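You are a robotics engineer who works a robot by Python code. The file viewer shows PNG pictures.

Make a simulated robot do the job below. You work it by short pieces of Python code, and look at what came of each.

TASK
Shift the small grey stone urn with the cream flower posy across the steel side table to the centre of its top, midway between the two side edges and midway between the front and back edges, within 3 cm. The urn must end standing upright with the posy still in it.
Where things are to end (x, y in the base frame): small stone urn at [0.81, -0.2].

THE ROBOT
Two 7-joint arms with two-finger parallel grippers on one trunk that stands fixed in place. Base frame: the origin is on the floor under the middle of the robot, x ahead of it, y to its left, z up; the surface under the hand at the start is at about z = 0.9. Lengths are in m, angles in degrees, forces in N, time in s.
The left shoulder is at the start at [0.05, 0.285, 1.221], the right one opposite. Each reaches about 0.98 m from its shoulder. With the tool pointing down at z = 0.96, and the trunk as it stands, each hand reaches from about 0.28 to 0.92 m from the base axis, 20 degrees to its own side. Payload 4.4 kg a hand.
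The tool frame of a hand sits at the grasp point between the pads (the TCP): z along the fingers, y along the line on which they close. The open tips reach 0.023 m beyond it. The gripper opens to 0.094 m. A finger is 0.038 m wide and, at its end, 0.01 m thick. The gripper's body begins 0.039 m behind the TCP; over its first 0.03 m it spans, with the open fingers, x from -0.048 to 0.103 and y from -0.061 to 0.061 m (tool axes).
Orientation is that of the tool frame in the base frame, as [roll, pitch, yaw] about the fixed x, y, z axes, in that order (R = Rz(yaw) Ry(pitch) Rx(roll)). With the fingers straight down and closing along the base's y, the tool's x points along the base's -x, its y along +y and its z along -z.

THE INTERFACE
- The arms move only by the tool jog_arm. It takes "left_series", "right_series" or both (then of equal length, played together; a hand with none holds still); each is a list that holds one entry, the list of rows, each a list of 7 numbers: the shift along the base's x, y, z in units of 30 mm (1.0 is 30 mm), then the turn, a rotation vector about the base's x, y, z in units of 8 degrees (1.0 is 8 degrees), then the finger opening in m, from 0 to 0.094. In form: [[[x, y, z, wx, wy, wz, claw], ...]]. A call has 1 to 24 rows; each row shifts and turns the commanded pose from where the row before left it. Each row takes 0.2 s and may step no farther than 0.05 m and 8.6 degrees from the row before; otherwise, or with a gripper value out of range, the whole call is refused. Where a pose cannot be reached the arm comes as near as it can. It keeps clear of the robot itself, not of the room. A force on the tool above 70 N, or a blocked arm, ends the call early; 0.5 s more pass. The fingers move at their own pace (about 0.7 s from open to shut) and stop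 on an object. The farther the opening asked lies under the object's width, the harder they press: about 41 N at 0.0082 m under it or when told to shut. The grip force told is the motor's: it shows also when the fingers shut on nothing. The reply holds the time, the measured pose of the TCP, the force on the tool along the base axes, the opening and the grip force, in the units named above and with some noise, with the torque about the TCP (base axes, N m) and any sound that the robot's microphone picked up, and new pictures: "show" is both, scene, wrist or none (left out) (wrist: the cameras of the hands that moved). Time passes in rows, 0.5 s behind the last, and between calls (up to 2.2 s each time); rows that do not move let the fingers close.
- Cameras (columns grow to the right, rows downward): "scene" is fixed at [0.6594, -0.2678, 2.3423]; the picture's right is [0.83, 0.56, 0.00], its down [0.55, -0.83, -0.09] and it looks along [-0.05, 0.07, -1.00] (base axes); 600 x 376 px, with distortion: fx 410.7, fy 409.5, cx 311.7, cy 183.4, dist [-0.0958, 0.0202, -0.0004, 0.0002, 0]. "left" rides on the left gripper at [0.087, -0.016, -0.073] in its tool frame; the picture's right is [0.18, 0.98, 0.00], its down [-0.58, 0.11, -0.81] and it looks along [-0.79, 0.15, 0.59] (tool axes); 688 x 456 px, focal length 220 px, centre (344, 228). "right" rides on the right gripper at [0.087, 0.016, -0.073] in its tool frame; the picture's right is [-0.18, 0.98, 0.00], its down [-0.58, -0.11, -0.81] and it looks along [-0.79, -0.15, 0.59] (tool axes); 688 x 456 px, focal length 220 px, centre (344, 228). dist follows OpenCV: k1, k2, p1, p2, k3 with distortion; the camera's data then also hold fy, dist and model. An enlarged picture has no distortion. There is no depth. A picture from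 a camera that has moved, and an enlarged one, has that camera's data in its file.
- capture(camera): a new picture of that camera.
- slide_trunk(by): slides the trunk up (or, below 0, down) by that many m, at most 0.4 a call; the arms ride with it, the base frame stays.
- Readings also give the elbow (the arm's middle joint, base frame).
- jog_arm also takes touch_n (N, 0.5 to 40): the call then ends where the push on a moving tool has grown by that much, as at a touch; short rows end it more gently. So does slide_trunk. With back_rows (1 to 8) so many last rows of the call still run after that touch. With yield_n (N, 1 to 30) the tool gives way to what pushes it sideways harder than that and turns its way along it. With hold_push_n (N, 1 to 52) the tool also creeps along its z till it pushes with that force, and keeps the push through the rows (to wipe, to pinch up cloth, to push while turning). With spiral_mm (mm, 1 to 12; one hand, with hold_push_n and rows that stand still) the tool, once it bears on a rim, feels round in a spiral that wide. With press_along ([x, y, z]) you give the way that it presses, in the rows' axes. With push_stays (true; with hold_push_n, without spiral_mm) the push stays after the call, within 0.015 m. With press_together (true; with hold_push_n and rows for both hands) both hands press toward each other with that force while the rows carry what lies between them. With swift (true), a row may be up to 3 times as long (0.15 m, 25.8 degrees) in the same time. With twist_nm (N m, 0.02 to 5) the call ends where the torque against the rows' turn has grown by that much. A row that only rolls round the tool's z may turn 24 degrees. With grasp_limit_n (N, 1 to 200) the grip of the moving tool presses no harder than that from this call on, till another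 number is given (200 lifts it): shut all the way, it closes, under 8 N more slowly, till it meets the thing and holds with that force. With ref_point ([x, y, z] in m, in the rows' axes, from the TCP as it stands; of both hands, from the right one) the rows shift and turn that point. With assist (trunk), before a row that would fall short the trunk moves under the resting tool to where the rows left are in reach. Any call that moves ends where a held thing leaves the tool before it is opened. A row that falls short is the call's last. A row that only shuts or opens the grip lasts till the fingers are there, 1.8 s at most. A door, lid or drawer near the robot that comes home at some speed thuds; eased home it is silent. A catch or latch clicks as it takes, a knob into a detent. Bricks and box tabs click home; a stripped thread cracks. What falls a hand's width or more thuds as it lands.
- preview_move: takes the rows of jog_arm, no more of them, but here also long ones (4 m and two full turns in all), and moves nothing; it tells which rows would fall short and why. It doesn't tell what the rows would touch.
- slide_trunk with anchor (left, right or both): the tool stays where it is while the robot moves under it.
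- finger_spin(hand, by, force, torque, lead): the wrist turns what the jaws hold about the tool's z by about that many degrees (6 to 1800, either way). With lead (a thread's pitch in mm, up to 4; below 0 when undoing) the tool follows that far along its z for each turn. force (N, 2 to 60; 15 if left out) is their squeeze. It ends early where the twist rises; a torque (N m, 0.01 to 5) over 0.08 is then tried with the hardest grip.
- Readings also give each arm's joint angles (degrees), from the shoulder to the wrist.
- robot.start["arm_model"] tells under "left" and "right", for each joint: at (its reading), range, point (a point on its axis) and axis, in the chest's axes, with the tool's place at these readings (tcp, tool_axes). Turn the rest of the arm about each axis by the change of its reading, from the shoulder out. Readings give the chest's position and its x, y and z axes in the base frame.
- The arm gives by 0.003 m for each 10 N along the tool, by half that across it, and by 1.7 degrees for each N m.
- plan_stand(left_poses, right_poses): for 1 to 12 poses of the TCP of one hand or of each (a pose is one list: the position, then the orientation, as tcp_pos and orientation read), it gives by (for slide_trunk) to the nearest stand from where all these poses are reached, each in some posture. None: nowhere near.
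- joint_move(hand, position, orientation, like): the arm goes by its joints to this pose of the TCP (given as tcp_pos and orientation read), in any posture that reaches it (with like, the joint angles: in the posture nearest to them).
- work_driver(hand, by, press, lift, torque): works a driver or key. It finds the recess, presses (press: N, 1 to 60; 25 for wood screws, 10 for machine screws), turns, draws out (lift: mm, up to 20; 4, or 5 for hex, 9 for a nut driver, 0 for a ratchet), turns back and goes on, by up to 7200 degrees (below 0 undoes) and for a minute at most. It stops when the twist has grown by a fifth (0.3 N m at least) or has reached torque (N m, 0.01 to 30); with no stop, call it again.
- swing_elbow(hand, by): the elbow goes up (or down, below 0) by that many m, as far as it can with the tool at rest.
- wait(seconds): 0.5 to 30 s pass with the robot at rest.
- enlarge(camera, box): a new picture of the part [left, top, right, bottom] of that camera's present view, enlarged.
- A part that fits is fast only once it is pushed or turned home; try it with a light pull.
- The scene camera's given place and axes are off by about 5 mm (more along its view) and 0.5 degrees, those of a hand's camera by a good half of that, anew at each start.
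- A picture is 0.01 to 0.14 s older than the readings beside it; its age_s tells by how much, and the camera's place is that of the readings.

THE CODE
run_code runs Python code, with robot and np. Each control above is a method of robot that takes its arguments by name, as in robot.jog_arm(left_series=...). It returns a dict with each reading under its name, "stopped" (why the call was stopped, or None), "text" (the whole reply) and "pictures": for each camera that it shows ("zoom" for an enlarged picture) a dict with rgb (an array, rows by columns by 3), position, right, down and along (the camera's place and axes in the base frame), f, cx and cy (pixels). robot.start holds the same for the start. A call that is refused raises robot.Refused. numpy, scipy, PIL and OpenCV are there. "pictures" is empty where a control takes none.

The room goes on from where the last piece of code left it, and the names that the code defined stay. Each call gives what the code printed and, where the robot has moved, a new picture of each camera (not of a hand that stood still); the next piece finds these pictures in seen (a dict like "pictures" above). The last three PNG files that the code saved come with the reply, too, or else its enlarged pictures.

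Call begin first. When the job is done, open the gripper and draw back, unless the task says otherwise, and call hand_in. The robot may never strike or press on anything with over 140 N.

Request:
begin()

```text
The code runs in /workdir/runs/start0.
time_s: 0.0
left_tcp_pos: [0.6741, 0.1596, 1.1829]
left_orientation: [-180.0, 0.1, -179.9]
left_ft_force: [-0.2, 0.1, 0.3]
left_moment: [0.03, 0.02, -0.01]
left_width: 0.0941
left_gripper_force: 0.0
left_joint angles: [91.4, 27.0, -74.6, 81.2, -91.3, 106.0, -125.8]
left_elbow: [0.4349, 0.4582, 1.2319]
right_tcp_pos: [0.5648, -0.3572, 1.1442]
right_orientation: [180.0, 0.0, -179.9]
right_ft_force: [0.4, 0.0, -0.3]
right_moment: [0.0, -0.02, 0.03]
right_width: 0.0941
right_gripper_force: 0.1
right_joint angles: [69.4, 52.8, -50.4, 105.8, -96.4, 115.1, -132.7]
right_elbow: [0.3028, -0.6111, 1.1386]
trunk travel left (down, up): [-0.3, 0.263]
chest position: [-0.001, -0.0002, 1.2204]
chest axes: [[1.0, 0.0, 0.0], [0.0, 1.0, 0.0], [0.0, 0.0, 1.0]]
at 0 s; pictures: scene, right, left
```

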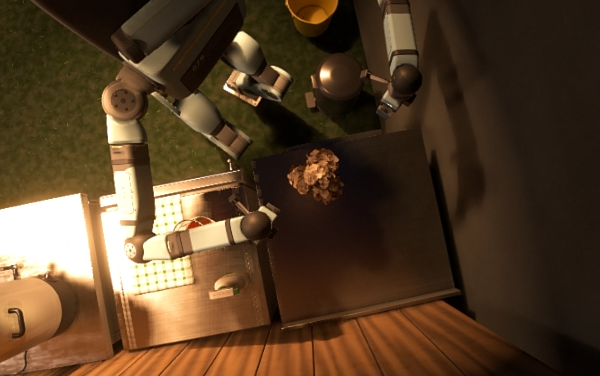

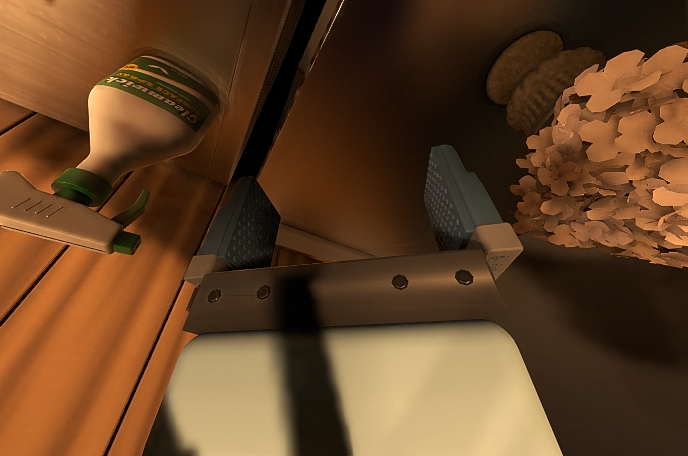

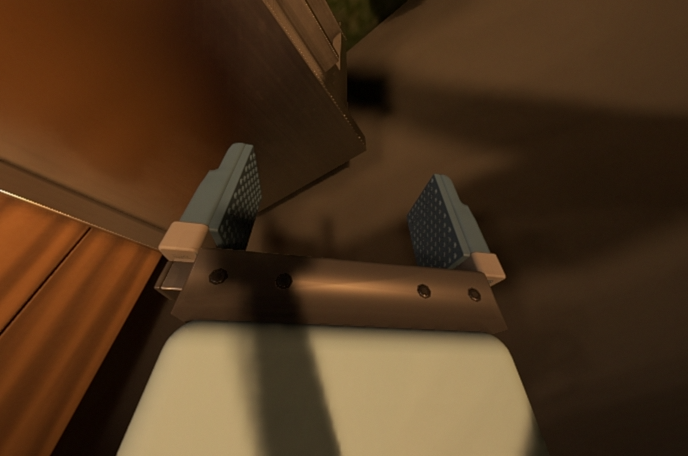

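```python
print(robot.start.keys())
for k,v in robot.start['pictures'].items():
    print(k,{a:(b if a!='rgb' else b.shape) for a,b in v.items()})
print(robot.start['arm_model'])
r=robot.enlarge(camera='scene',box=[230,110,480,340])
z1=r['pictures']['zoom']
print({a:(b if a!='rgb' else b.shape) for a,b in z1.items()})
r=robot.enlarge(camera='scene',box=[270,130,370,220])
z2=r['pictures']['zoom']
print({a:(b if a!='rgb' else b.shape) for a,b in z2.items()})
```

```text
dict_keys(['stopped', 'text', 'time_s', 'left_tcp_pos', 'left_orientation', 'left_ft_force', 'left_moment', 'left_width', 'left_gripper_force', 'left_joint angles', 'left_elbow', 'right_tcp_pos', 'right_orientation', 'right_ft_force', 'right_moment', 'right_width', 'right_gripper_force', 'right_joint angles', 'right_elbow', 'trunk travel left (down, up)', 'chest position', 'chest axes', 'pictures', 'arm_model'])
scene {'position': array([ 0.6594, -0.2678,  2.3423]), 'right': array([0.8313, 0.5558, 0.    ]), 'down': array([ 0.5537, -0.8281, -0.088 ]), 'along': array([-0.0489,  0.0731, -0.9961]), 'f': 410.7, 'cx': 311.7, 'cy': 183.4, 'fy': 409.5, 'dist': array([-0.0958,  0.0202, -0.0004,  0.0002,  0.    ]), 'model': 'radial', 'age_s': 0.079, 'rgb': (376, 600, 3)}
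right {'position': array([ 0.4785, -0.3406,  1.2174]), 'right': array([ 0.1844,  0.9828, -0.    ]), 'down': array([ 0.5815, -0.1091,  0.8062]), 'along': array([ 0.7923, -0.1488, -0.5916]), 'f': 220.1, 'cx': 344.0, 'cy': 228.0, 'age_s': 0.022, 'rgb': (456, 688, 3)}
left {'position': array([0.5871, 0.1439, 1.258 ]), 'right': array([-1.853e-01,  9.827e-01,  6.000e-04]), 'down': array([0.5819, 0.1091, 0.8059]), 'along': array([ 0.7919,  0.1496, -0.5921]), 'f': 220.1, 'cx': 344.0, 'cy': 228.0, 'age_s': 0.037, 'rgb': (456, 688, 3)}
{'left': {'at': [91.38, 27.04, -74.59, 81.22, -91.27, 106.03, -125.82], 'range': [[-66.0, 170.0], [-23.0, 147.0], [-147.0, 147.0], [2.0, 144.0], [-164.0, 164.0], [-115.0, 115.0], [-172.0, 172.0]], 'point': [[0.05, 0.2094, 0.0], [0.05, 0.285, 0.0], [0.1622, 0.3423, 0.0027], [0.4326, 0.4587, 0.0145], [0.5209, 0.3706, 0.0495], [0.6739, 0.1587, 0.1246], [0.6739, 0.1587, 0.0696]], 'axis': [[0.0, -1.0, 0.0], [-0.0241, 0.0, 0.9997], [-0.8905, -0.4546, -0.0215], [0.144, -0.2367, -0.9608], [-0.5625, 0.7793, -0.2763], [0.8107, 0.5854, 0.0004], [-0.0004, -0.0001, 1.0]], 'slides': [False, False, False, False, False, False, False], 'tcp': [0.674, 0.1587, -0.0374], 'tool_axes': [[-1.0, -0.0003, -0.0004], [-0.0003, 1.0, 0.0001], [0.0004, 0.0001, -1.0]]}, 'right': {'at': [69.36, 52.76, -50.41, 105.81, -96.45, 115.07, -132.71], 'range': [[-66.0, 170.0], [-23.0, 147.0], [-147.0, 147.0], [2.0, 144.0], [-164.0, 164.0], [-115.0, 115.0], [-172.0, 172.0]], 'point': [[0.05, -0.2094, 0.0], [0.05, -0.285, 0.0], [0.1214, -0.3853, -0.0269], [0.3038, -0.61, -0.082], [0.3977, -0.5376, -0.0298], [0.5648, -0.3565, 0.0855], [0.5648, -0.3565, 0.0305]], 'axis': [[0.0, -1.0, 0.0], [-0.3525, 0.0, -0.9358], [0.5663, -0.7961, -0.2134], [-0.2031, -0.3857, 0.9], [0.6142, 0.6657, 0.4238], [-0.735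, 0.6781, 0.0], [0.0, 0.0001, -1.0]], 'slides': [False, False, False, False, False, False, False], 'tcp': [0.5648, -0.3565, -0.0765], 'tool_axes': [[-1.0, -0.0002, 0.0], [-0.0002, 1.0, 0.0001], [0.0, 0.0001, -1.0]]}}
{'position': array([ 0.6594, -0.2678,  2.3423]), 'right': array([0.8313, 0.5558, 0.    ]), 'down': array([ 0.5537, -0.8281, -0.088 ]), 'along': array([-0.0489,  0.0731, -0.9961]), 'f': 652.6, 'cx': 228.2, 'cy': 119.1, 'age_s': 0.079, 'rgb': (377, 600, 3)}
{'position': array([ 0.6594, -0.2678,  2.3423]), 'right': array([0.8313, 0.5558, 0.    ]), 'down': array([ 0.5537, -0.8281, -0.088 ]), 'along': array([-0.0489,  0.0731, -0.9961]), 'f': 1707.3, 'cx': 265.1, 'cy': 223.4, 'age_s': 0.079, 'rgb': (377, 600, 3)}
at 0 s; pictures: 002_zoom.png, 003_zoom.png
```

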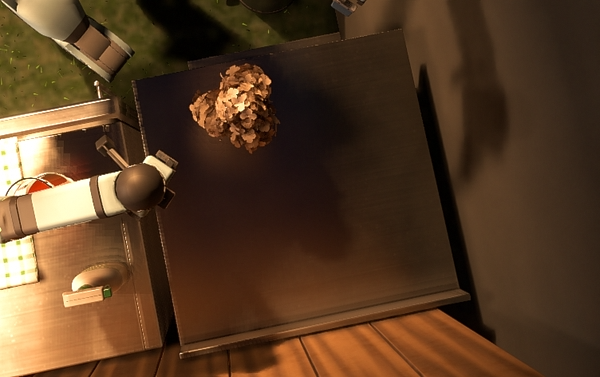

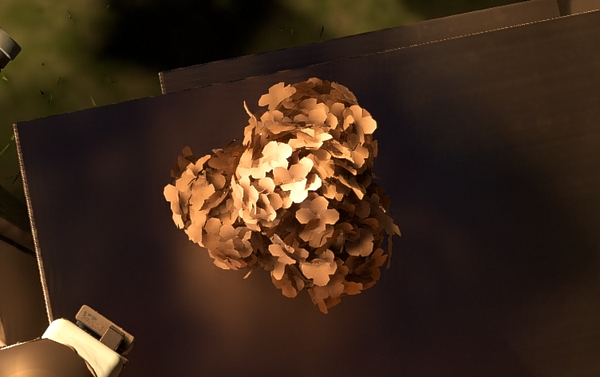

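```python
import cv2
from PIL import Image
from scipy.spatial.transform import Rotation as Rot
def ray(p,u,v):
    if 'dist' in p and p.get('dist') is not None:
        K=np.array([[p['f'],0,p['cx']],[0,p.get('fy',p['f']),p['cy']],[0,0,1]])
        x,y=cv2.undistortPoints(np.array([[[u,v]]],float),K,np.array(p['dist']))[0,0]
    else:
        x=(u-p['cx'])/p['f']; y=(v-p['cy'])/p['f']
    d=np.array(p['along'])+x*np.array(p['right'])+y*np.array(p['down'])
    return np.array(p['position']),d/np.linalg.norm(d)
def onz(p,u,v,z):
    o,d=ray(p,u,v); return o+d*(z-o[2])/d[2]
def proj(p,X):
    d=np.array(X)-p['position']; x=d@p['right']/(d@p['along']); y=d@p['down']/(d@p['along'])
    if 'dist' in p:
        k1,k2,p1,p2,k3=p['dist']; r2=x*x+y*y; s=1+k1*r2+k2*r2*r2
        x,y=x*s+2*p1*x*y+p2*(r2+2*x*x), y*s+p1*(r2+2*y*y)+2*p2*x*y
    return np.array([p['cx']+p['f']*x,p['cy']+p.get('fy',p['f'])*y])
def tri(rays):
    A=np.zeros((3,3));b=np.zeros(3)
    for o,d in rays:
        M=np.eye(3)-np.outer(d,d);A+=M;b+=M@o
    X=np.linalg.solve(A,b)
    return X,[float(np.linalg.norm(np.cross(X-o,d))) for o,d in rays]
np.set_printoptions(precision=4,suppress=True)
for z in (0.85,0.9):
    C=[onz(z1,*uv,z) for uv in [(133,80),(401,29),(460,291),(181,347)]]
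    print(z,np.array(C),np.mean(C,0))
print(onz(z2,290,190,1.1))
S0=robot.start['pictures']
r=robot.enlarge(camera='right',box=[460,0,688,280]); z3=r['pictures']['zoom']
print({a:(b if a!='rgb' else b.shape) for a,b in z3.items()})
def bright(p,name,g=0.6,s=1):
    im=(255*(p['rgb']/255.)**g).astype(np.uint8)
    if s!=1: im=cv2.resize(im,None,fx=s,fy=s,interpolation=cv2.INTER_CUBIC)
    Image.fromarray(im).save(name)
bright(z3,'a.png',0.6,1.5); bright(S0['scene'],'b.png',0.6,2); bright(S0['left'],'c.png',0.6,1.5)
```

```text
0.85 [[ 0.3531 -0.2051  0.85  ]
 [ 0.8031  0.2397  0.85  ]
 [ 1.2336 -0.1911  0.85  ]
 [ 0.782  -0.6403  0.85  ]] [ 0.793  -0.1992  0.85  ]
0.9 [[ 0.3634 -0.2072  0.9   ]
 [ 0.7983  0.2227  0.9   ]
 [ 1.2144 -0.1937  0.9   ]
 [ 0.7779 -0.6278  0.9   ]] [ 0.7885 -0.2015  0.9   ]
[ 0.5999 -0.1461  1.1   ]
{'position': array([ 0.4785, -0.3406,  1.2174]), 'right': array([ 0.1844,  0.9828, -0.    ]), 'down': array([ 0.5815, -0.1091,  0.8062]), 'along': array([ 0.7923, -0.1488, -0.5916]), 'f': 358.5, 'cx': 127.8, 'cy': 371.3, 'age_s': 0.022, 'rgb': (456, 688, 3)}
at 0 s; pictures: a.png, b.png, c.png
```

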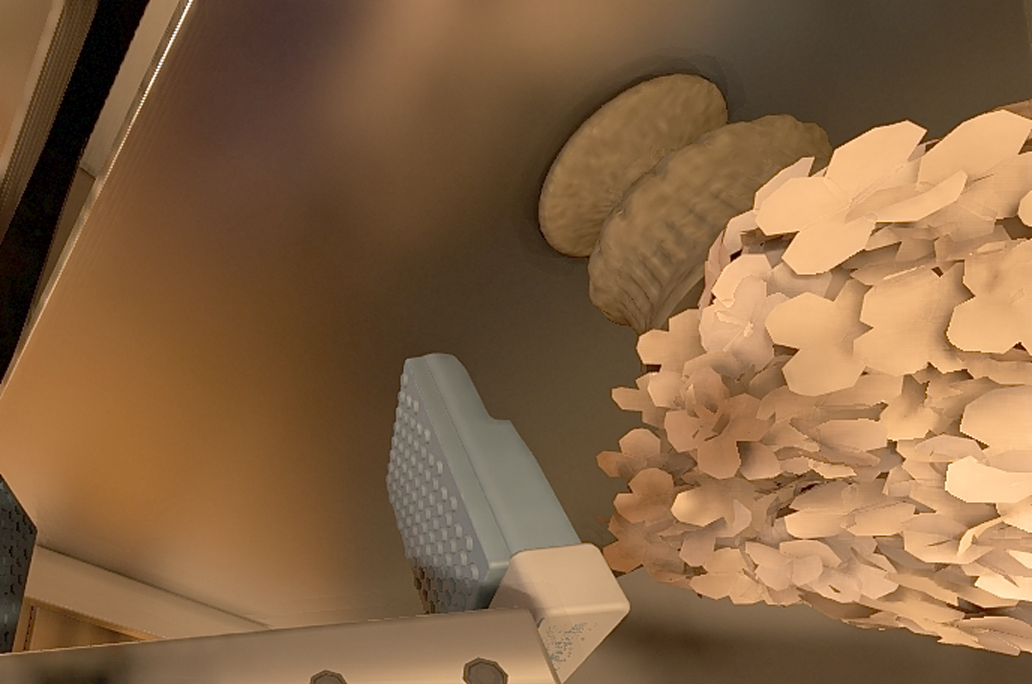

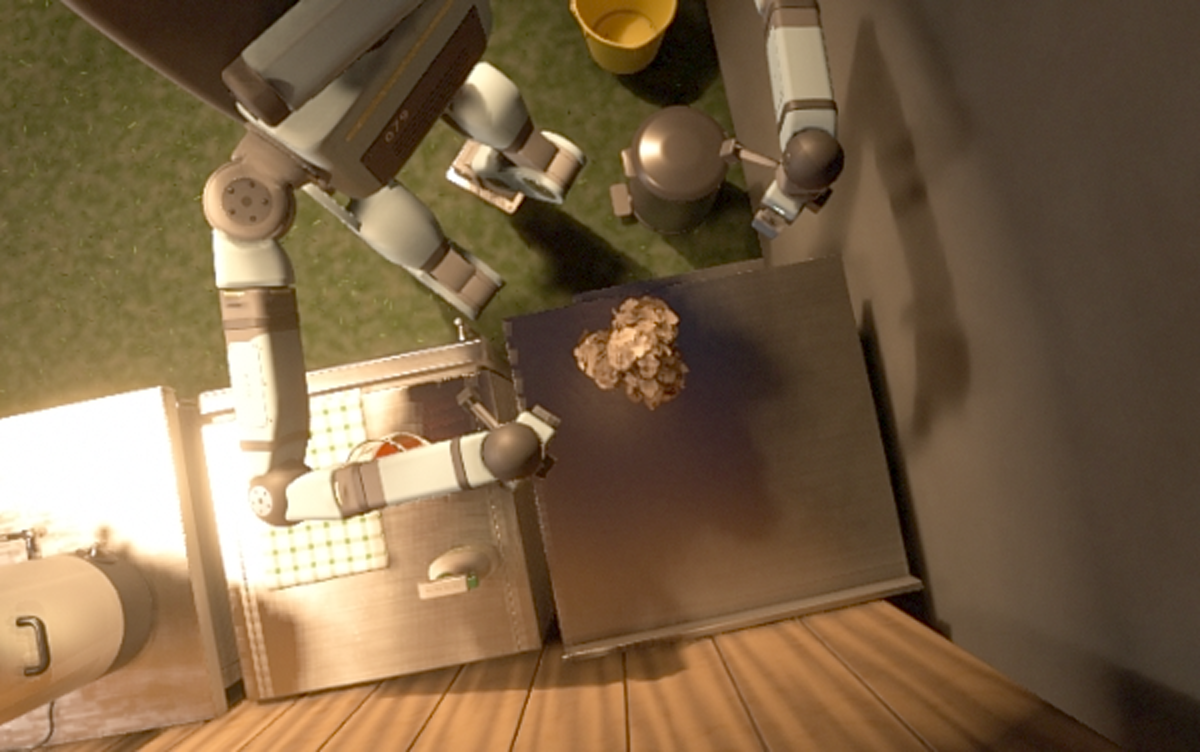

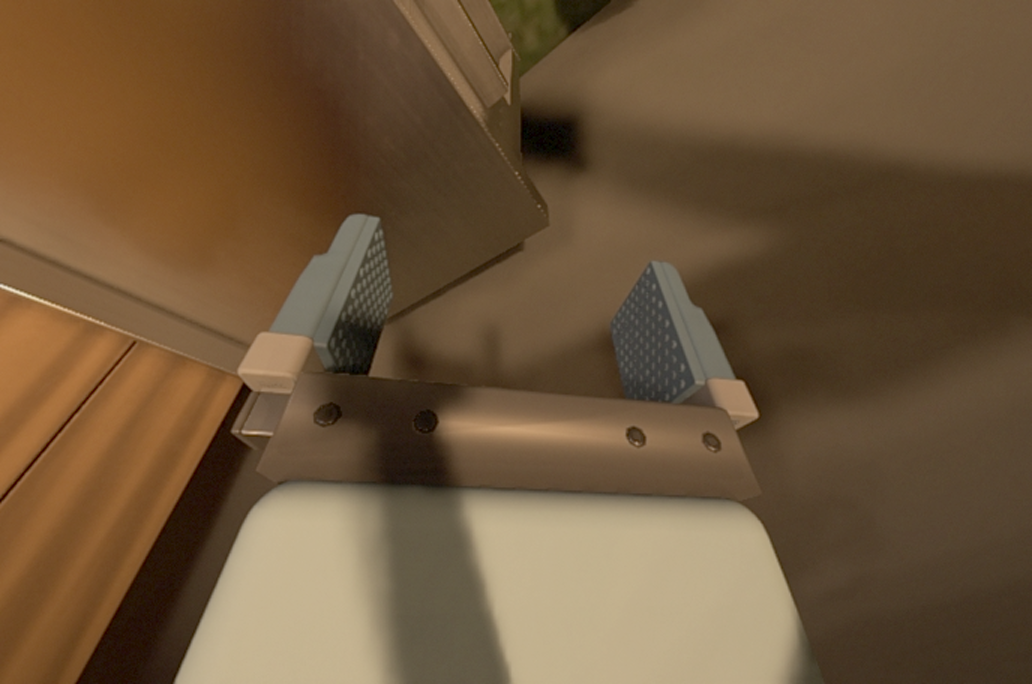

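```python
print(tri([ray(z1,401,29),ray(S0['left'],548/1.5,222/1.5)]))
for z in (0.86,0.88,0.9):
    pts=[(540,215),(560,150),(600,107),(650,80),(690,73),(725,100),(560,250),(585,257)]
    P=np.array([onz(z3,u/1.5,v/1.5,z) for u,v in pts])
    A=np.c_[2*P[:,:2],np.ones(len(P))]; s=np.linalg.lstsq(A,(P[:,:2]**2).sum(1),rcond=None)[0]
    print(z,s[:2],np.sqrt(s[2]+s[0]**2+s[1]**2))
    # table edge
    print([onz(z3,u/1.5,v/1.5,z) for u,v in [(190,0),(100,185),(0,385)]])
```

```text
(array([0.7965, 0.2173, 0.9263]), [0.0034755379906212, 0.0034755379906212416])
0.86 [ 0.6403 -0.119 ] 0.04445738842316098
[array([ 0.526 , -0.3503,  0.86  ]), array([ 0.59  , -0.4155,  0.86  ]), array([ 0.706, -0.536,  0.86 ])]
0.88 [ 0.6312 -0.1314] 0.04196956590368421
[array([ 0.5233, -0.3498,  0.88  ]), array([ 0.5838, -0.4113,  0.88  ]), array([ 0.6933, -0.525 ,  0.88  ])]
0.9 [ 0.6222 -0.1438] 0.039481743384196244
[array([ 0.5207, -0.3493,  0.9   ]), array([ 0.5776, -0.4071,  0.9   ]), array([ 0.6805, -0.5141,  0.9   ])]
at 0 s; pictures: none, as the robot has not moved
```

```python
r=robot.enlarge(camera='scene',box=[90,130,300,350]); z4=r['pictures']['zoom']
bright(z4,'a.png',0.8,2)
sc=S0['scene']
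for name,uv,z in [('red',(195,222),0.9),('cartFL',(243,171),0.9),('cartFR',(100,197),0.9),('spray',(230,283),0.9),('wall0',(355,0),0),('wall1',(383,128),0),('knee',(245,147),0.6),('knee2',(288,80),0.6),('bin',(338,75),0.4)]:
    print(name,onz(sc,*uv,z))
```

```text
red [ 0.3226 -0.5047  0.9   ]
cartFL [ 0.3615 -0.2605  0.9   ]
cartFR [-0.0187 -0.6276  0.9   ]
spray [ 0.5462 -0.6107  0.9   ]
wall0 [0.1388 0.9846 0.    ]
wall1 [0.709  0.4046 0.    ]
knee [ 0.2473 -0.1684  0.6   ]
knee2 [0.2338 0.1817 0.6   ]
bin [0.3741 0.3904 0.4   ]
at 0 s; pictures: a.png
```

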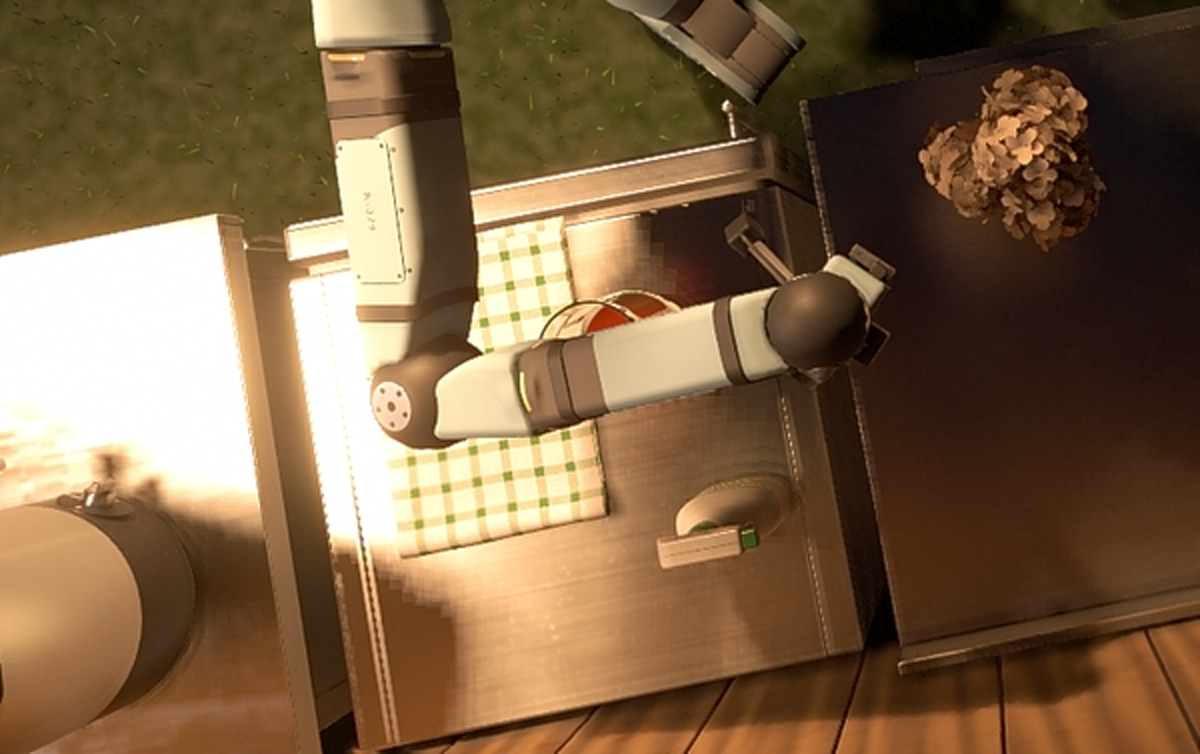

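```python
state=dict(robot.start)
def upd(r):
    for k,v in r.items():
        if k not in('pictures',): state[k]=v
    return r
def pose(h):
    return np.array(state[h+'_tcp_pos'],float),Rot.from_euler('xyz',state[h+'_orientation'],degrees=True)
def Rh(yaw,tilt):
    # tool z along yaw, tilted down by tilt, camera (tool x) on top
    y,t=np.radians([yaw,tilt])
    z=np.array([np.cos(y)*np.cos(t),np.sin(y)*np.cos(t),-np.sin(t)])
    x=np.array([np.cos(y)*np.sin(t),np.sin(y)*np.sin(t),np.cos(t)])
    return Rot.from_matrix(np.c_[x,np.cross(z,x),z])
def mkrows(p0,R0,p1,R1,w,step=0.03,ang=7,n=None):
    d=np.array(p1)-p0; rv=(R1*R0.inv()).as_rotvec(degrees=True)
    if n is None: n=int(max(1,np.ceil(np.linalg.norm(d)/step),np.ceil(np.linalg.norm(rv)/ang)))
    return [[float(a) for a in list(d/n/0.03)+list(rv/n/8)+[w]] for _ in range(n)]
def brief(r,h):
    print('stopped',r.get('stopped'),'t',r.get('time_s'))
    for k in ('_tcp_pos','_orientation','_ft_force','_moment','_width','_gripper_force','_joint angles','_elbow'):
        if h+k in r: print('  ',h+k,r[h+k])
    print('   chest',r.get('chest position'))
def go(h,p1,R1=None,w=0.094,step=0.03,ang=7,n=None,tail=0,show='none',**kw):
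    p0,R0=pose(h)
    if R1 is None: R1=R0
    rows=mkrows(p0,R0,p1,R1,w,step,ang,n)+[[0,0,0,0,0,0,w]]*tail
    for i in range(0,len(rows),24):
        r=upd(robot.jog_arm(**{h+'_series':[rows[i:i+24]]},show=show,**kw))
        if r['stopped']: break
    brief(r,h); return r
p0,R0=pose('left')
A=np.array([0.47,0.12,1.15]); RA=Rh(-35,90)
rows=mkrows(p0,R0,A,RA,0.094,n=10); print(rows[0])
B=np.array([0.46,0.0,1.02]); RB=Rh(-35,0)
rows+=mkrows(A,RA,B,RB,0.094,n=10)
print(robot.preview_move(left_series=[rows])['text'])
def P(p,R): return list(map(float,p))+list(map(float,R.as_euler('xyz',degrees=True)))
for yaw in (-10,-25,-35):
    print(yaw,robot.plan_stand(left_poses=[P([0.622,-0.144,0.95],Rh(yaw,10)),P([0.81,-0.2,0.95],Rh(yaw,10)),P([0.81,-0.2,0.98],Rh(yaw,10))])['text'])
```

```text
[-0.6803333333333335, -0.132, -0.10966666666666718, -0.00158148374519686, 0.0004971230207377028, 1.8112494138386843, 0.094]
left hand would fall short: row 18, 19, 20 (row 18: joint 5 at its end (1 is at the shoulder); short by 0.02 m and 10.0 degrees; another posture of the arm reaches the last pose; with assist the robot looks for a place from which the rows are in reach)
-10 by: -0.2
-25 by: -0.2
-35 by: -0.2
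at 0 s; pictures: scene
```

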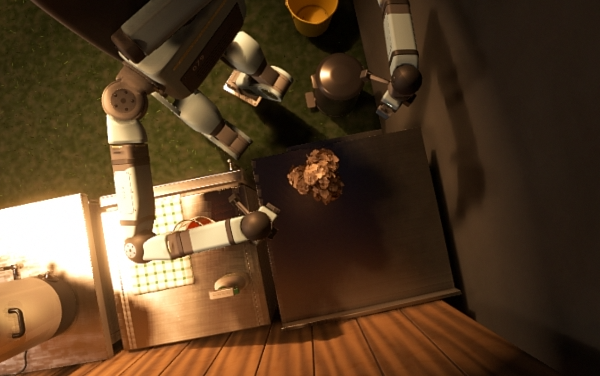

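```python
from scipy.optimize import least_squares
AM=robot.start['arm_model']
def fk(h,q,chest=None):
    m=AM[h]; chest=np.array(state['chest position']) if chest is None else np.array(chest)
    R=np.eye(3); t=np.zeros(3); pts=[]
    for i in range(7):
        a=np.array(m['axis'][i]); a/=np.linalg.norm(a); p=np.array(m['point'][i])
        pts.append(R@p+t+chest)
        Ri=Rot.from_rotvec(a*np.radians(q[i]-m['at'][i])).as_matrix()
        t=R@(p-Ri@p)+t; R=R@Ri
    return R@np.array(m['tcp'])+t+chest, Rot.from_matrix(R@np.array(m['tool_axes']).T), np.array(pts)
def ik(h,p,R,q0,chest=None,elb=None):
    rg=np.array(AM[h]['range'])
    def f(q):
        pp,RR,pts=fk(h,q,chest)
        e=list((pp-p)*100)+list((RR*R.inv()).as_rotvec()*20)
        if elb is not None: e.append((pts[3][2]-elb)*3)
        return e+list((q-q0)*1e-4)
    s=least_squares(f,np.clip(q0,rg[:,0]+1,rg[:,1]-1),bounds=(rg[:,0],rg[:,1]))
    pp,RR,pts=fk(h,s.x,chest)
    return s.x,np.linalg.norm(pp-p),np.degrees((RR*R.inv()).magnitude()),pts
print(fk('right',state['right_joint angles'])[0],fk('right',state['right_joint angles'])[2])
for h,yaws,q0s in (('left',(-35,-15),[[60,0,-70,70,0,0,0],[60,0,-70,70,-90,30,50]]),('right',(-10,10,40),[[60,40,-50,100,-170,60,50],[60,40,-50,100,0,-60,-100]])):
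  for yaw in yaws:
    for p in ([0.622,-0.144,0.95],[0.81,-0.2,0.95]):
      for q0 in q0s:
        q,e,ea,pts=ik(h,np.array(p),Rh(yaw,10),np.array(q0,float),elb=1.2)
        print(h,yaw,p,np.round(q),round(e,3),round(ea,1),np.round(pts[3],3))
for yaw in (-10,10,40):
    print(yaw,robot.plan_stand(right_poses=[P([0.622,-0.144,0.95],Rh(yaw,10)),P([0.81,-0.2,0.95],Rh(yaw,10)),P([0.81,-0.2,0.98],Rh(yaw,10))])['text'])
```

```text
[ 0.5637 -0.3571  1.1443] [[ 0.049  -0.2096  1.2204]
 [ 0.049  -0.2852  1.2204]
 [ 0.1204 -0.3856  1.1936]
 [ 0.3026 -0.6104  1.1387]
 [ 0.3966 -0.5381  1.1909]
 [ 0.5637 -0.3571  1.3063]
 [ 0.5637 -0.3571  1.2513]]
left -35 [0.622, -0.144, 0.95] [  89.    2. -124.   90.  -14.  -55.  -56.] 0.0 0.0 [0.469 0.28  1.2  ]
left -35 [0.622, -0.144, 0.95] [  12.  -23.  -23.   90. -164.   32.  -30.] 0.005 4.9 [0.149 0.113 0.85 ]
left -35 [0.81, -0.2, 0.95] [  88.  -20. -147.   41.  -16.  -27.  -22.] 0.0 0.0 [0.438 0.128 1.193]
left -35 [0.81, -0.2, 0.95] [  48.  -23.  -25.   41. -164.   13.  -12.] 0.001 1.0 [0.346 0.113 0.978]
left -15 [0.622, -0.144, 0.95] [  89.   -5. -124.   88.    2.  -75.  -58.] 0.0 0.0 [0.465 0.231 1.2  ]
left -15 [0.622, -0.144, 0.95] [ 103.  -18. -142.   88. -164.   71.  143.] 0.0 0.0 [0.438 0.143 1.293]
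left -15 [0.81, -0.2, 0.95] [  85.  -23. -139.   37.   15.  -40.  -54.] 0.0 0.0 [0.427 0.109 1.17 ]
left -15 [0.81, -0.2, 0.95] [  85.  -23. -139.   38. -164.   40.  126.] 0.001 0.6 [0.428 0.109 1.174]
right -10 [0.622, -0.144, 0.95] [ 105.    9. -147.  109. -164.   89.  147.] 0.001 1.0 [ 0.456 -0.337  1.312]
right -10 [0.622, -0.144, 0.95] [  89.   25. -125.  109.   -1.  -91.  -56.] 0.0 0.0 [ 0.436 -0.449  1.2  ]
right -10 [0.81, -0.2, 0.95] [ 100.   11. -147.   78. -164.   61.  139.] 0.003 3.2 [ 0.46  -0.351  1.279]
right -10 [0.81, -0.2, 0.95] [  89.   23. -124.   79.    0.  -63.  -57.] 0.0 0.0 [ 0.443 -0.431  1.2  ]
right 10 [0.622, -0.144, 0.95] [   4.  -23.    2.  111. -164.   38.  -37.] 0.005 3.9 [ 0.093 -0.122  0.836]
right 10 [0.622, -0.144, 0.95] [  89.   33. -126.  112.  -17.  -71.  -59.] 0.0 0.0 [ 0.409 -0.501  1.2  ]
right 10 [0.81, -0.2, 0.95] [  32.  -23.   22.   80. -162.   35.  -48.] 0.0 0.0 [ 0.273 -0.128  0.901]
right 10 [0.81, -0.2, 0.95] [  89.   29. -124.   80.  -18.  -44.  -51.] 0.0 0.0 [ 0.425 -0.472  1.2  ]
right 40 [0.622, -0.144, 0.95] [  33.   41.  -52.  108. -164.   19.   35.] 0.0 0.2 [ 0.237 -0.548  0.951]
right 40 [0.622, -0.144, 0.95] [  88.   42. -124.  108.  -46.  -36.  -46.] 0.0 0.0 [ 0.371 -0.554  1.2  ]
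right 40 [0.81, -0.2, 0.95] [  89.   32. -125.   73.  -84.  -24.    4.] 0.0 0.0 [ 0.414 -0.493  1.2  ]
right 40 [0.81, -0.2, 0.95] [  75.   37.  -99.   73.   75.   11. -172.] 0.0 0.2 [ 0.385 -0.519  1.124]
-10 by: 0.0
10 by: 0.0
40 by: -0.1
at 0 s; pictures: scene
```

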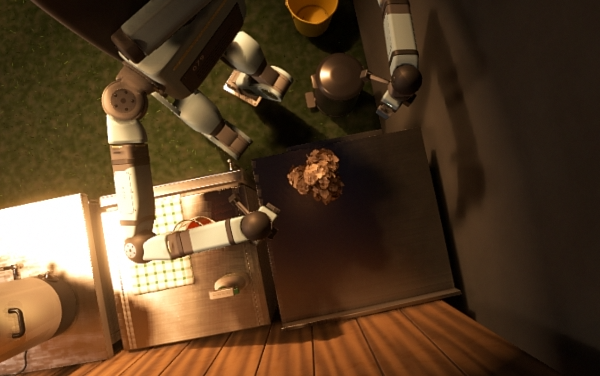

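```python
def Rb(yaw,tilt):
    return Rh(yaw,tilt)*Rot.from_euler('z',180,degrees=True)
p0,R0=pose('left')
A=np.array([0.58,0.13,1.15]); RA=Rb(-80,90)
B=np.array([0.57,0.11,1.04]); RB=Rb(-80,40)
rows=mkrows(p0,R0,A,RA,0.094,n=10)+mkrows(A,RA,B,RB,0.094,n=10)
print(robot.preview_move(left_series=[rows])['text'])
q=np.array(state['left_joint angles'])
for p,R in ((A,RA),(B,RB)):
    q,e,ea,pts=ik('left',p,R,q,elb=1.2); print(np.round(q),e,ea,pts[3],pts[5])
```

```text
left hand would fall short: row 8, 9, 10, 12, 13, 14, 15, 16, 17, 18, 19, 20 (row 8: joint 7 at its end (1 is at the shoulder); short by 0.009 m and 7.0 degrees; another posture of the arm reaches the last pose; with assist the robot looks for a place from which the rows are in reach)
[  89.   30.  -76.  104.  -90.  104. -172.] 0.027166598526970502 15.215824551663053 [0.4209 0.4809 1.2204] [0.5497 0.1129 1.3118]
[ 122.   30. -144.  109. -164.  -16. -100.] 0.00014716355628862548 0.08677077331485052 [0.3723 0.4843 1.4005] [0.5484 0.2324 1.1438]
at 0 s; pictures: scene
```

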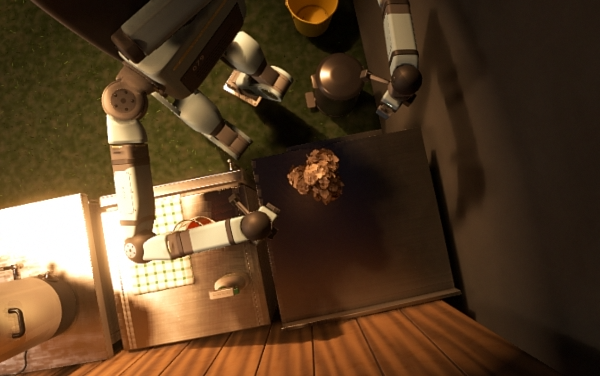

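```python
p0,R0=pose('left')
A=np.array([0.56,0.13,1.15]); RA=Rot.from_euler('x',-20,degrees=True)*R0
B=np.array([0.54,0.09,1.01]); RB=Rot.from_euler('x',-65,degrees=True)*R0
print(RB.as_matrix())
rows=mkrows(p0,R0,A,RA,0.094,n=6)+mkrows(A,RA,B,RB,0.094,n=10)
print(robot.preview_move(left_series=[rows])['text'])
q=np.array(state['left_joint angles'])
for p,R in ((A,RA),(B,RB)):
    q,e,ea,pts=ik('left',p,R,q,elb=1.2); print(np.round(q),e,ea,pts[3],pts[5])
```

```text
[[-1.     -0.0017  0.0017]
 [-0.0023  0.4226 -0.9063]
 [ 0.0008 -0.9063 -0.4226]]
every row is in reach
[  86.   39.  -73.  106.  -82.   86. -112.] 7.841544197578988e-09 3.017524646377697e-06 [0.3881 0.5325 1.2   ] [0.5597 0.1854 1.3022]
[  87.   46. -107.  108.  -30.   25. -167.] 3.975177443968173e-08 2.901018694040024e-05 [0.356  0.5713 1.1999] [0.5397 0.2368 1.0784]
at 0 s; pictures: scene
```

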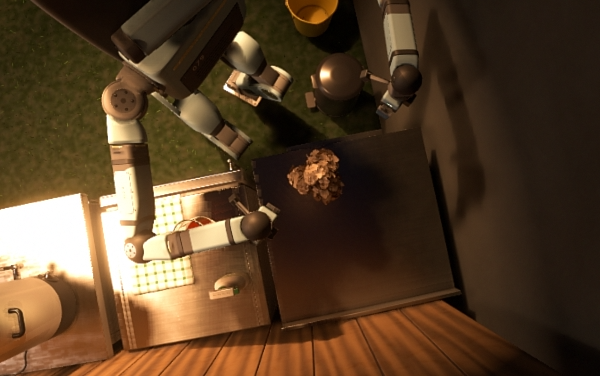

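```python
r=go('left',A,RA,step=0.025,ang=5)
if not r['stopped'] and sum(r['left_elbow'][:2])<0.97:
    r=go('left',B,RB,step=0.02,ang=5)
```

```text
stopped None t 1.5
   left_tcp_pos [0.5614, 0.1285, 1.1511]
   left_orientation [-160.2, 0.0, -179.8]
   left_ft_force [-0.6, 0.1, 0.5]
   left_moment [-0.01, -0.01, 0.02]
   left_width 0.0941
   left_gripper_force 0.0
   left_joint angles [82.8, 38.0, -70.0, 106.1, -83.7, 88.1, -111.9]
   left_elbow [0.3921, 0.5279, 1.1936]
   chest [-0.0002, -0.0012, 1.2272]
stopped None t 3.9
   left_tcp_pos [0.5399, 0.0903, 1.0105]
   left_orientation [-115.0, 0.1, -179.9]
   left_ft_force [0.8, -0.9, -0.3]
   left_moment [0.01, 0.02, -0.01]
   left_width 0.0941
   left_gripper_force 0.1
   left_joint angles [48.9, 42.0, -58.8, 108.3, -74.4, 48.2, -138.5]
   left_elbow [0.3015, 0.5551, 1.0224]
   chest [-0.0002, -0.0008, 1.2272]
at 4 s; pictures: scene, left
```

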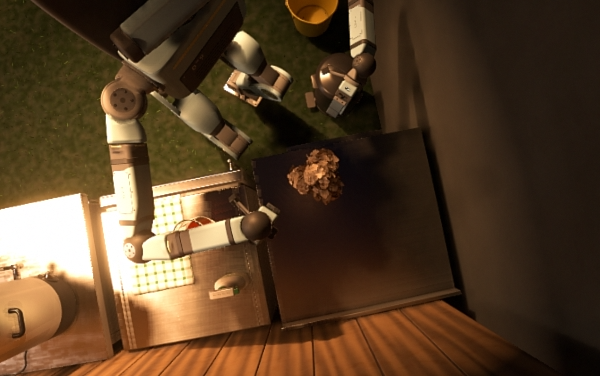

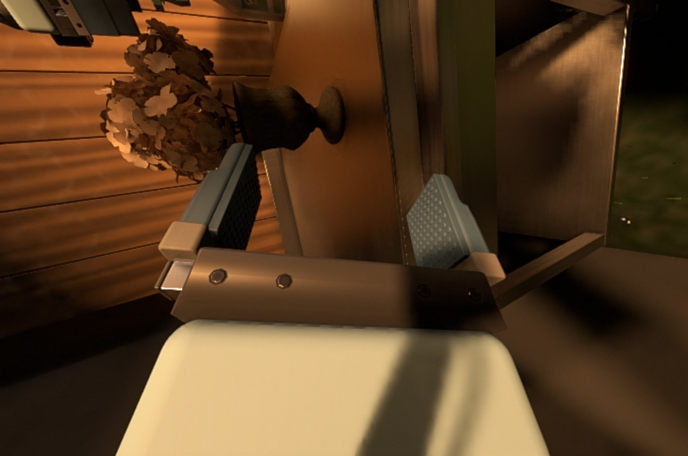

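```python
r=robot.enlarge(camera='left',box=[90,10,360,200]); z5=r['pictures']['zoom']
r=robot.enlarge(camera='left',box=[215,65,355,165]); z6=r['pictures']['zoom']
def rect(p,c,u0,u1,zz0,zz1,ppm=3000,name='a.png',g=0.55,grid=0.02):
    o=np.array(p['position']); d=np.array([c[0]-o[0],c[1]-o[1],0]); d/=np.linalg.norm(d)
    e=np.array([d[1],-d[0],0])
    U,Z=np.meshgrid(np.arange(u0,u1,1/ppm),np.arange(zz1,zz0,-1/ppm))
    X=np.array([c[0],c[1],0])+U[...,None]*e+Z[...,None]*np.array([0,0,1.])-o
    a=X@p['along']; mx=p['cx']+p['f']*(X@p['right'])/a; my=p['cy']+p['f']*(X@p['down'])/a
    im=cv2.remap((255*(p['rgb']/255.)**g).astype(np.uint8),mx.astype(np.float32),my.astype(np.float32),cv2.INTER_CUBIC)
    ov=im.copy()
    for u in np.arange(np.ceil(u0/grid)*grid,u1,grid):
        x=int((u-u0)*ppm); cv2.line(ov,(x,0),(x,im.shape[0]),(0,255,255),1); cv2.putText(im,'%.2f'%u,(x+2,12),0,0.4,(255,255,255))
    for z in np.arange(np.ceil(zz0/grid)*grid,zz1,grid):
        y=int((zz1-z)*ppm); cv2.line(ov,(0,y),(im.shape[1],y),(0,255,255),1); cv2.putText(im,'%.2f'%z,(2,y-2),0,0.4,(255,255,255))
    im=cv2.addWeighted(im,0.75,ov,0.25,0)
    Image.fromarray(im).save(name); print('cam',o,'view',d,'right',e)
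rect(z5,(0.622,-0.144),-0.16,0.16,0.86,1.24,2400,'a.png')
rect(z6,(0.622,-0.144),-0.08,0.08,0.87,1.08,4500,'b.png')
```

```text
cam [0.4521 0.1506 1.056 ] view [ 0.4996 -0.8663  0.    ] right [-0.8663 -0.4996  0.    ]
cam [0.4521 0.1506 1.056 ] view [ 0.4996 -0.8663  0.    ] right [-0.8663 -0.4996  0.    ]
at 4 s; pictures: a.png, b.png
```

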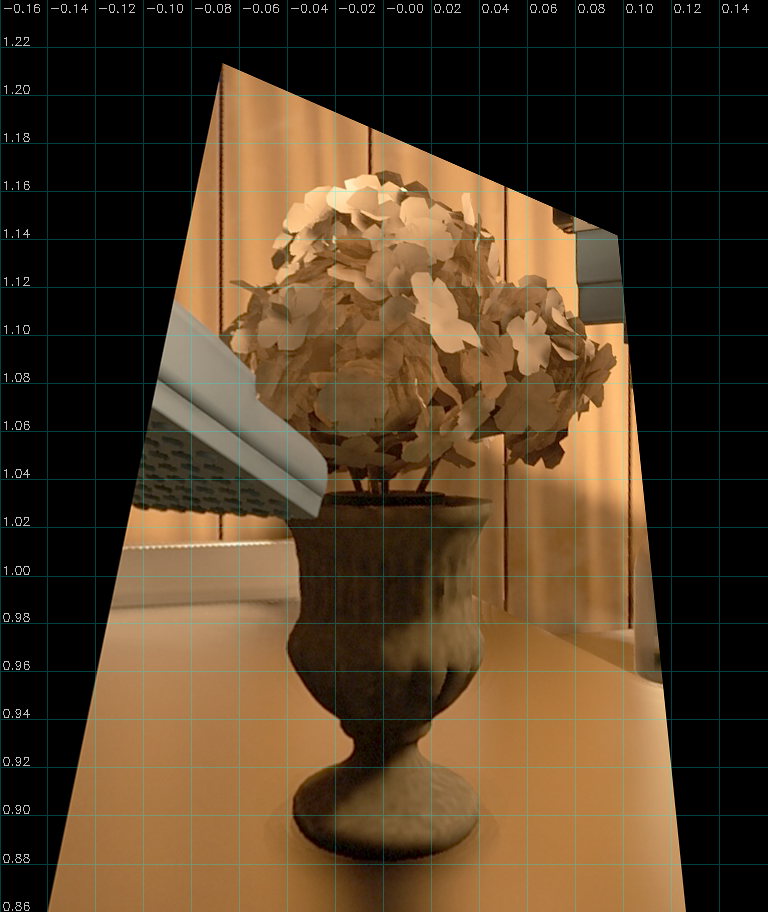

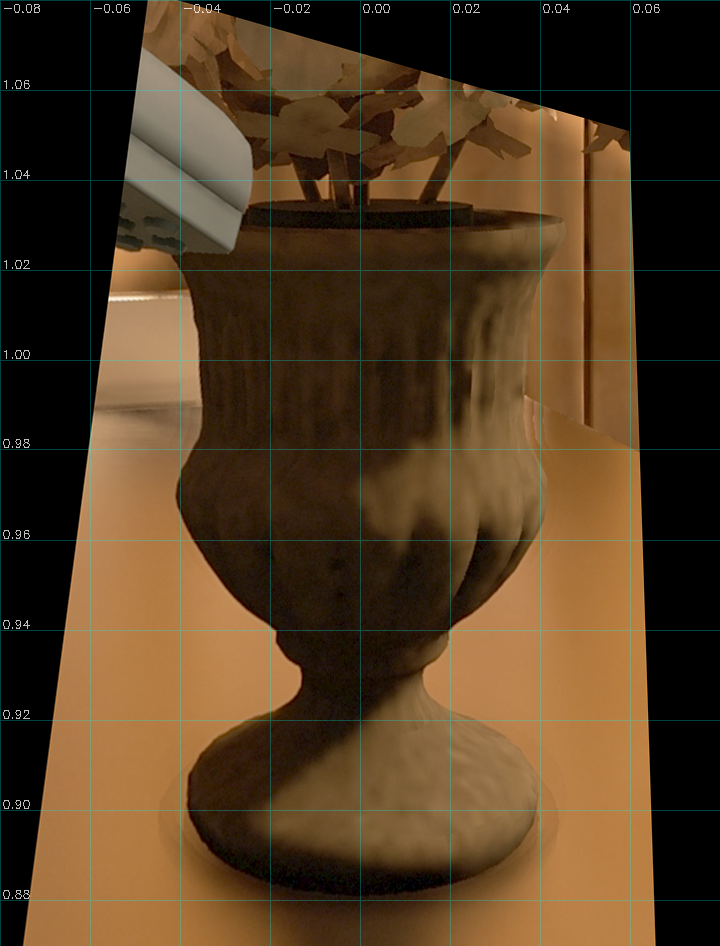

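```python
r=robot.enlarge(camera='scene',box=[295,50,385,130]); z7=r['pictures']['zoom']
pl,Rl=pose('left')
def toolplane(p,pl,Rl,y=0,name='a.png',ppm=3500,g=0.6):
    xs=np.arange(-0.08,0.14,1/ppm); zs=np.arange(-0.23,0.04,1/ppm)
    Zt,Xt=np.meshgrid(zs,xs[::-1])
    X=pl+Rl.apply(np.c_[Xt.ravel(),np.full(Xt.size,y),Zt.ravel()])-p['position']
    a=X@p['along']; mx=(p['cx']+p['f']*(X@p['right'])/a).reshape(Xt.shape); my=(p['cy']+p['f']*(X@p['down'])/a).reshape(Xt.shape)
    im=cv2.remap((255*(p['rgb']/255.)**g).astype(np.uint8),mx.astype(np.float32),my.astype(np.float32),cv2.INTER_CUBIC); ov=im.copy()
    for z in np.arange(-0.22,0.04,0.02):
        x=int((z+0.23)*ppm); cv2.line(ov,(x,0),(x,2000),(0,255,255),1); cv2.putText(im,'%.2f'%z,(x+2,12),0,0.4,(255,255,255))
    for xx in np.arange(-0.08,0.14,0.02):
        yy=int((0.14-xx)*ppm); cv2.line(ov,(0,yy),(2000,yy),(0,255,255),1); cv2.putText(im,'%.2f'%xx,(2,yy-2),0,0.4,(255,255,255))
    Image.fromarray(cv2.addWeighted(im,0.75,ov,0.25,0)).save(name)
toolplane(z7,pl,Rl)
bright(z7,'b.png',0.6,1.5)
# posy plan view
def plan(p,c,z,half=0.14,ppm=3000,name='c.png',g=0.6,grid=0.02):
    xs=np.arange(c[0]+half,c[0]-half,-1/ppm); ys=np.arange(c[1]+half,c[1]-half,-1/ppm)
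    Y,Xx=np.meshgrid(ys,xs); X=np.stack([Xx,Y,np.full(Y.shape,z)],-1)-p['position']
    a=X@p['along']; mx=p['cx']+p['f']*(X@p['right'])/a; my=p['cy']+p['f']*(X@p['down'])/a
    im=cv2.remap((255*(p['rgb']/255.)**g).astype(np.uint8),mx.astype(np.float32),my.astype(np.float32),cv2.INTER_CUBIC); ov=im.copy()
    for x in np.arange(np.ceil((c[0]-half)/grid)*grid,c[0]+half,grid):
        k=int((c[0]+half-x)*ppm); cv2.line(ov,(0,k),(3000,k),(0,255,255),1); cv2.putText(im,'%.2f'%x,(2,k-2),0,0.4,(255,255,255))
    for y in np.arange(np.ceil((c[1]-half)/grid)*grid,c[1]+half,grid):
        k=int((c[1]+half-y)*ppm); cv2.line(ov,(k,0),(k,3000),(0,255,255),1); cv2.putText(im,'%.2f'%y,(k+2,12),0,0.4,(255,255,255))
    Image.fromarray(cv2.addWeighted(im,0.75,ov,0.25,0)).save(name)
plan(z2,(0.61,-0.144),1.09)
```

```text
at 4 s; pictures: a.png, b.png, c.png
```

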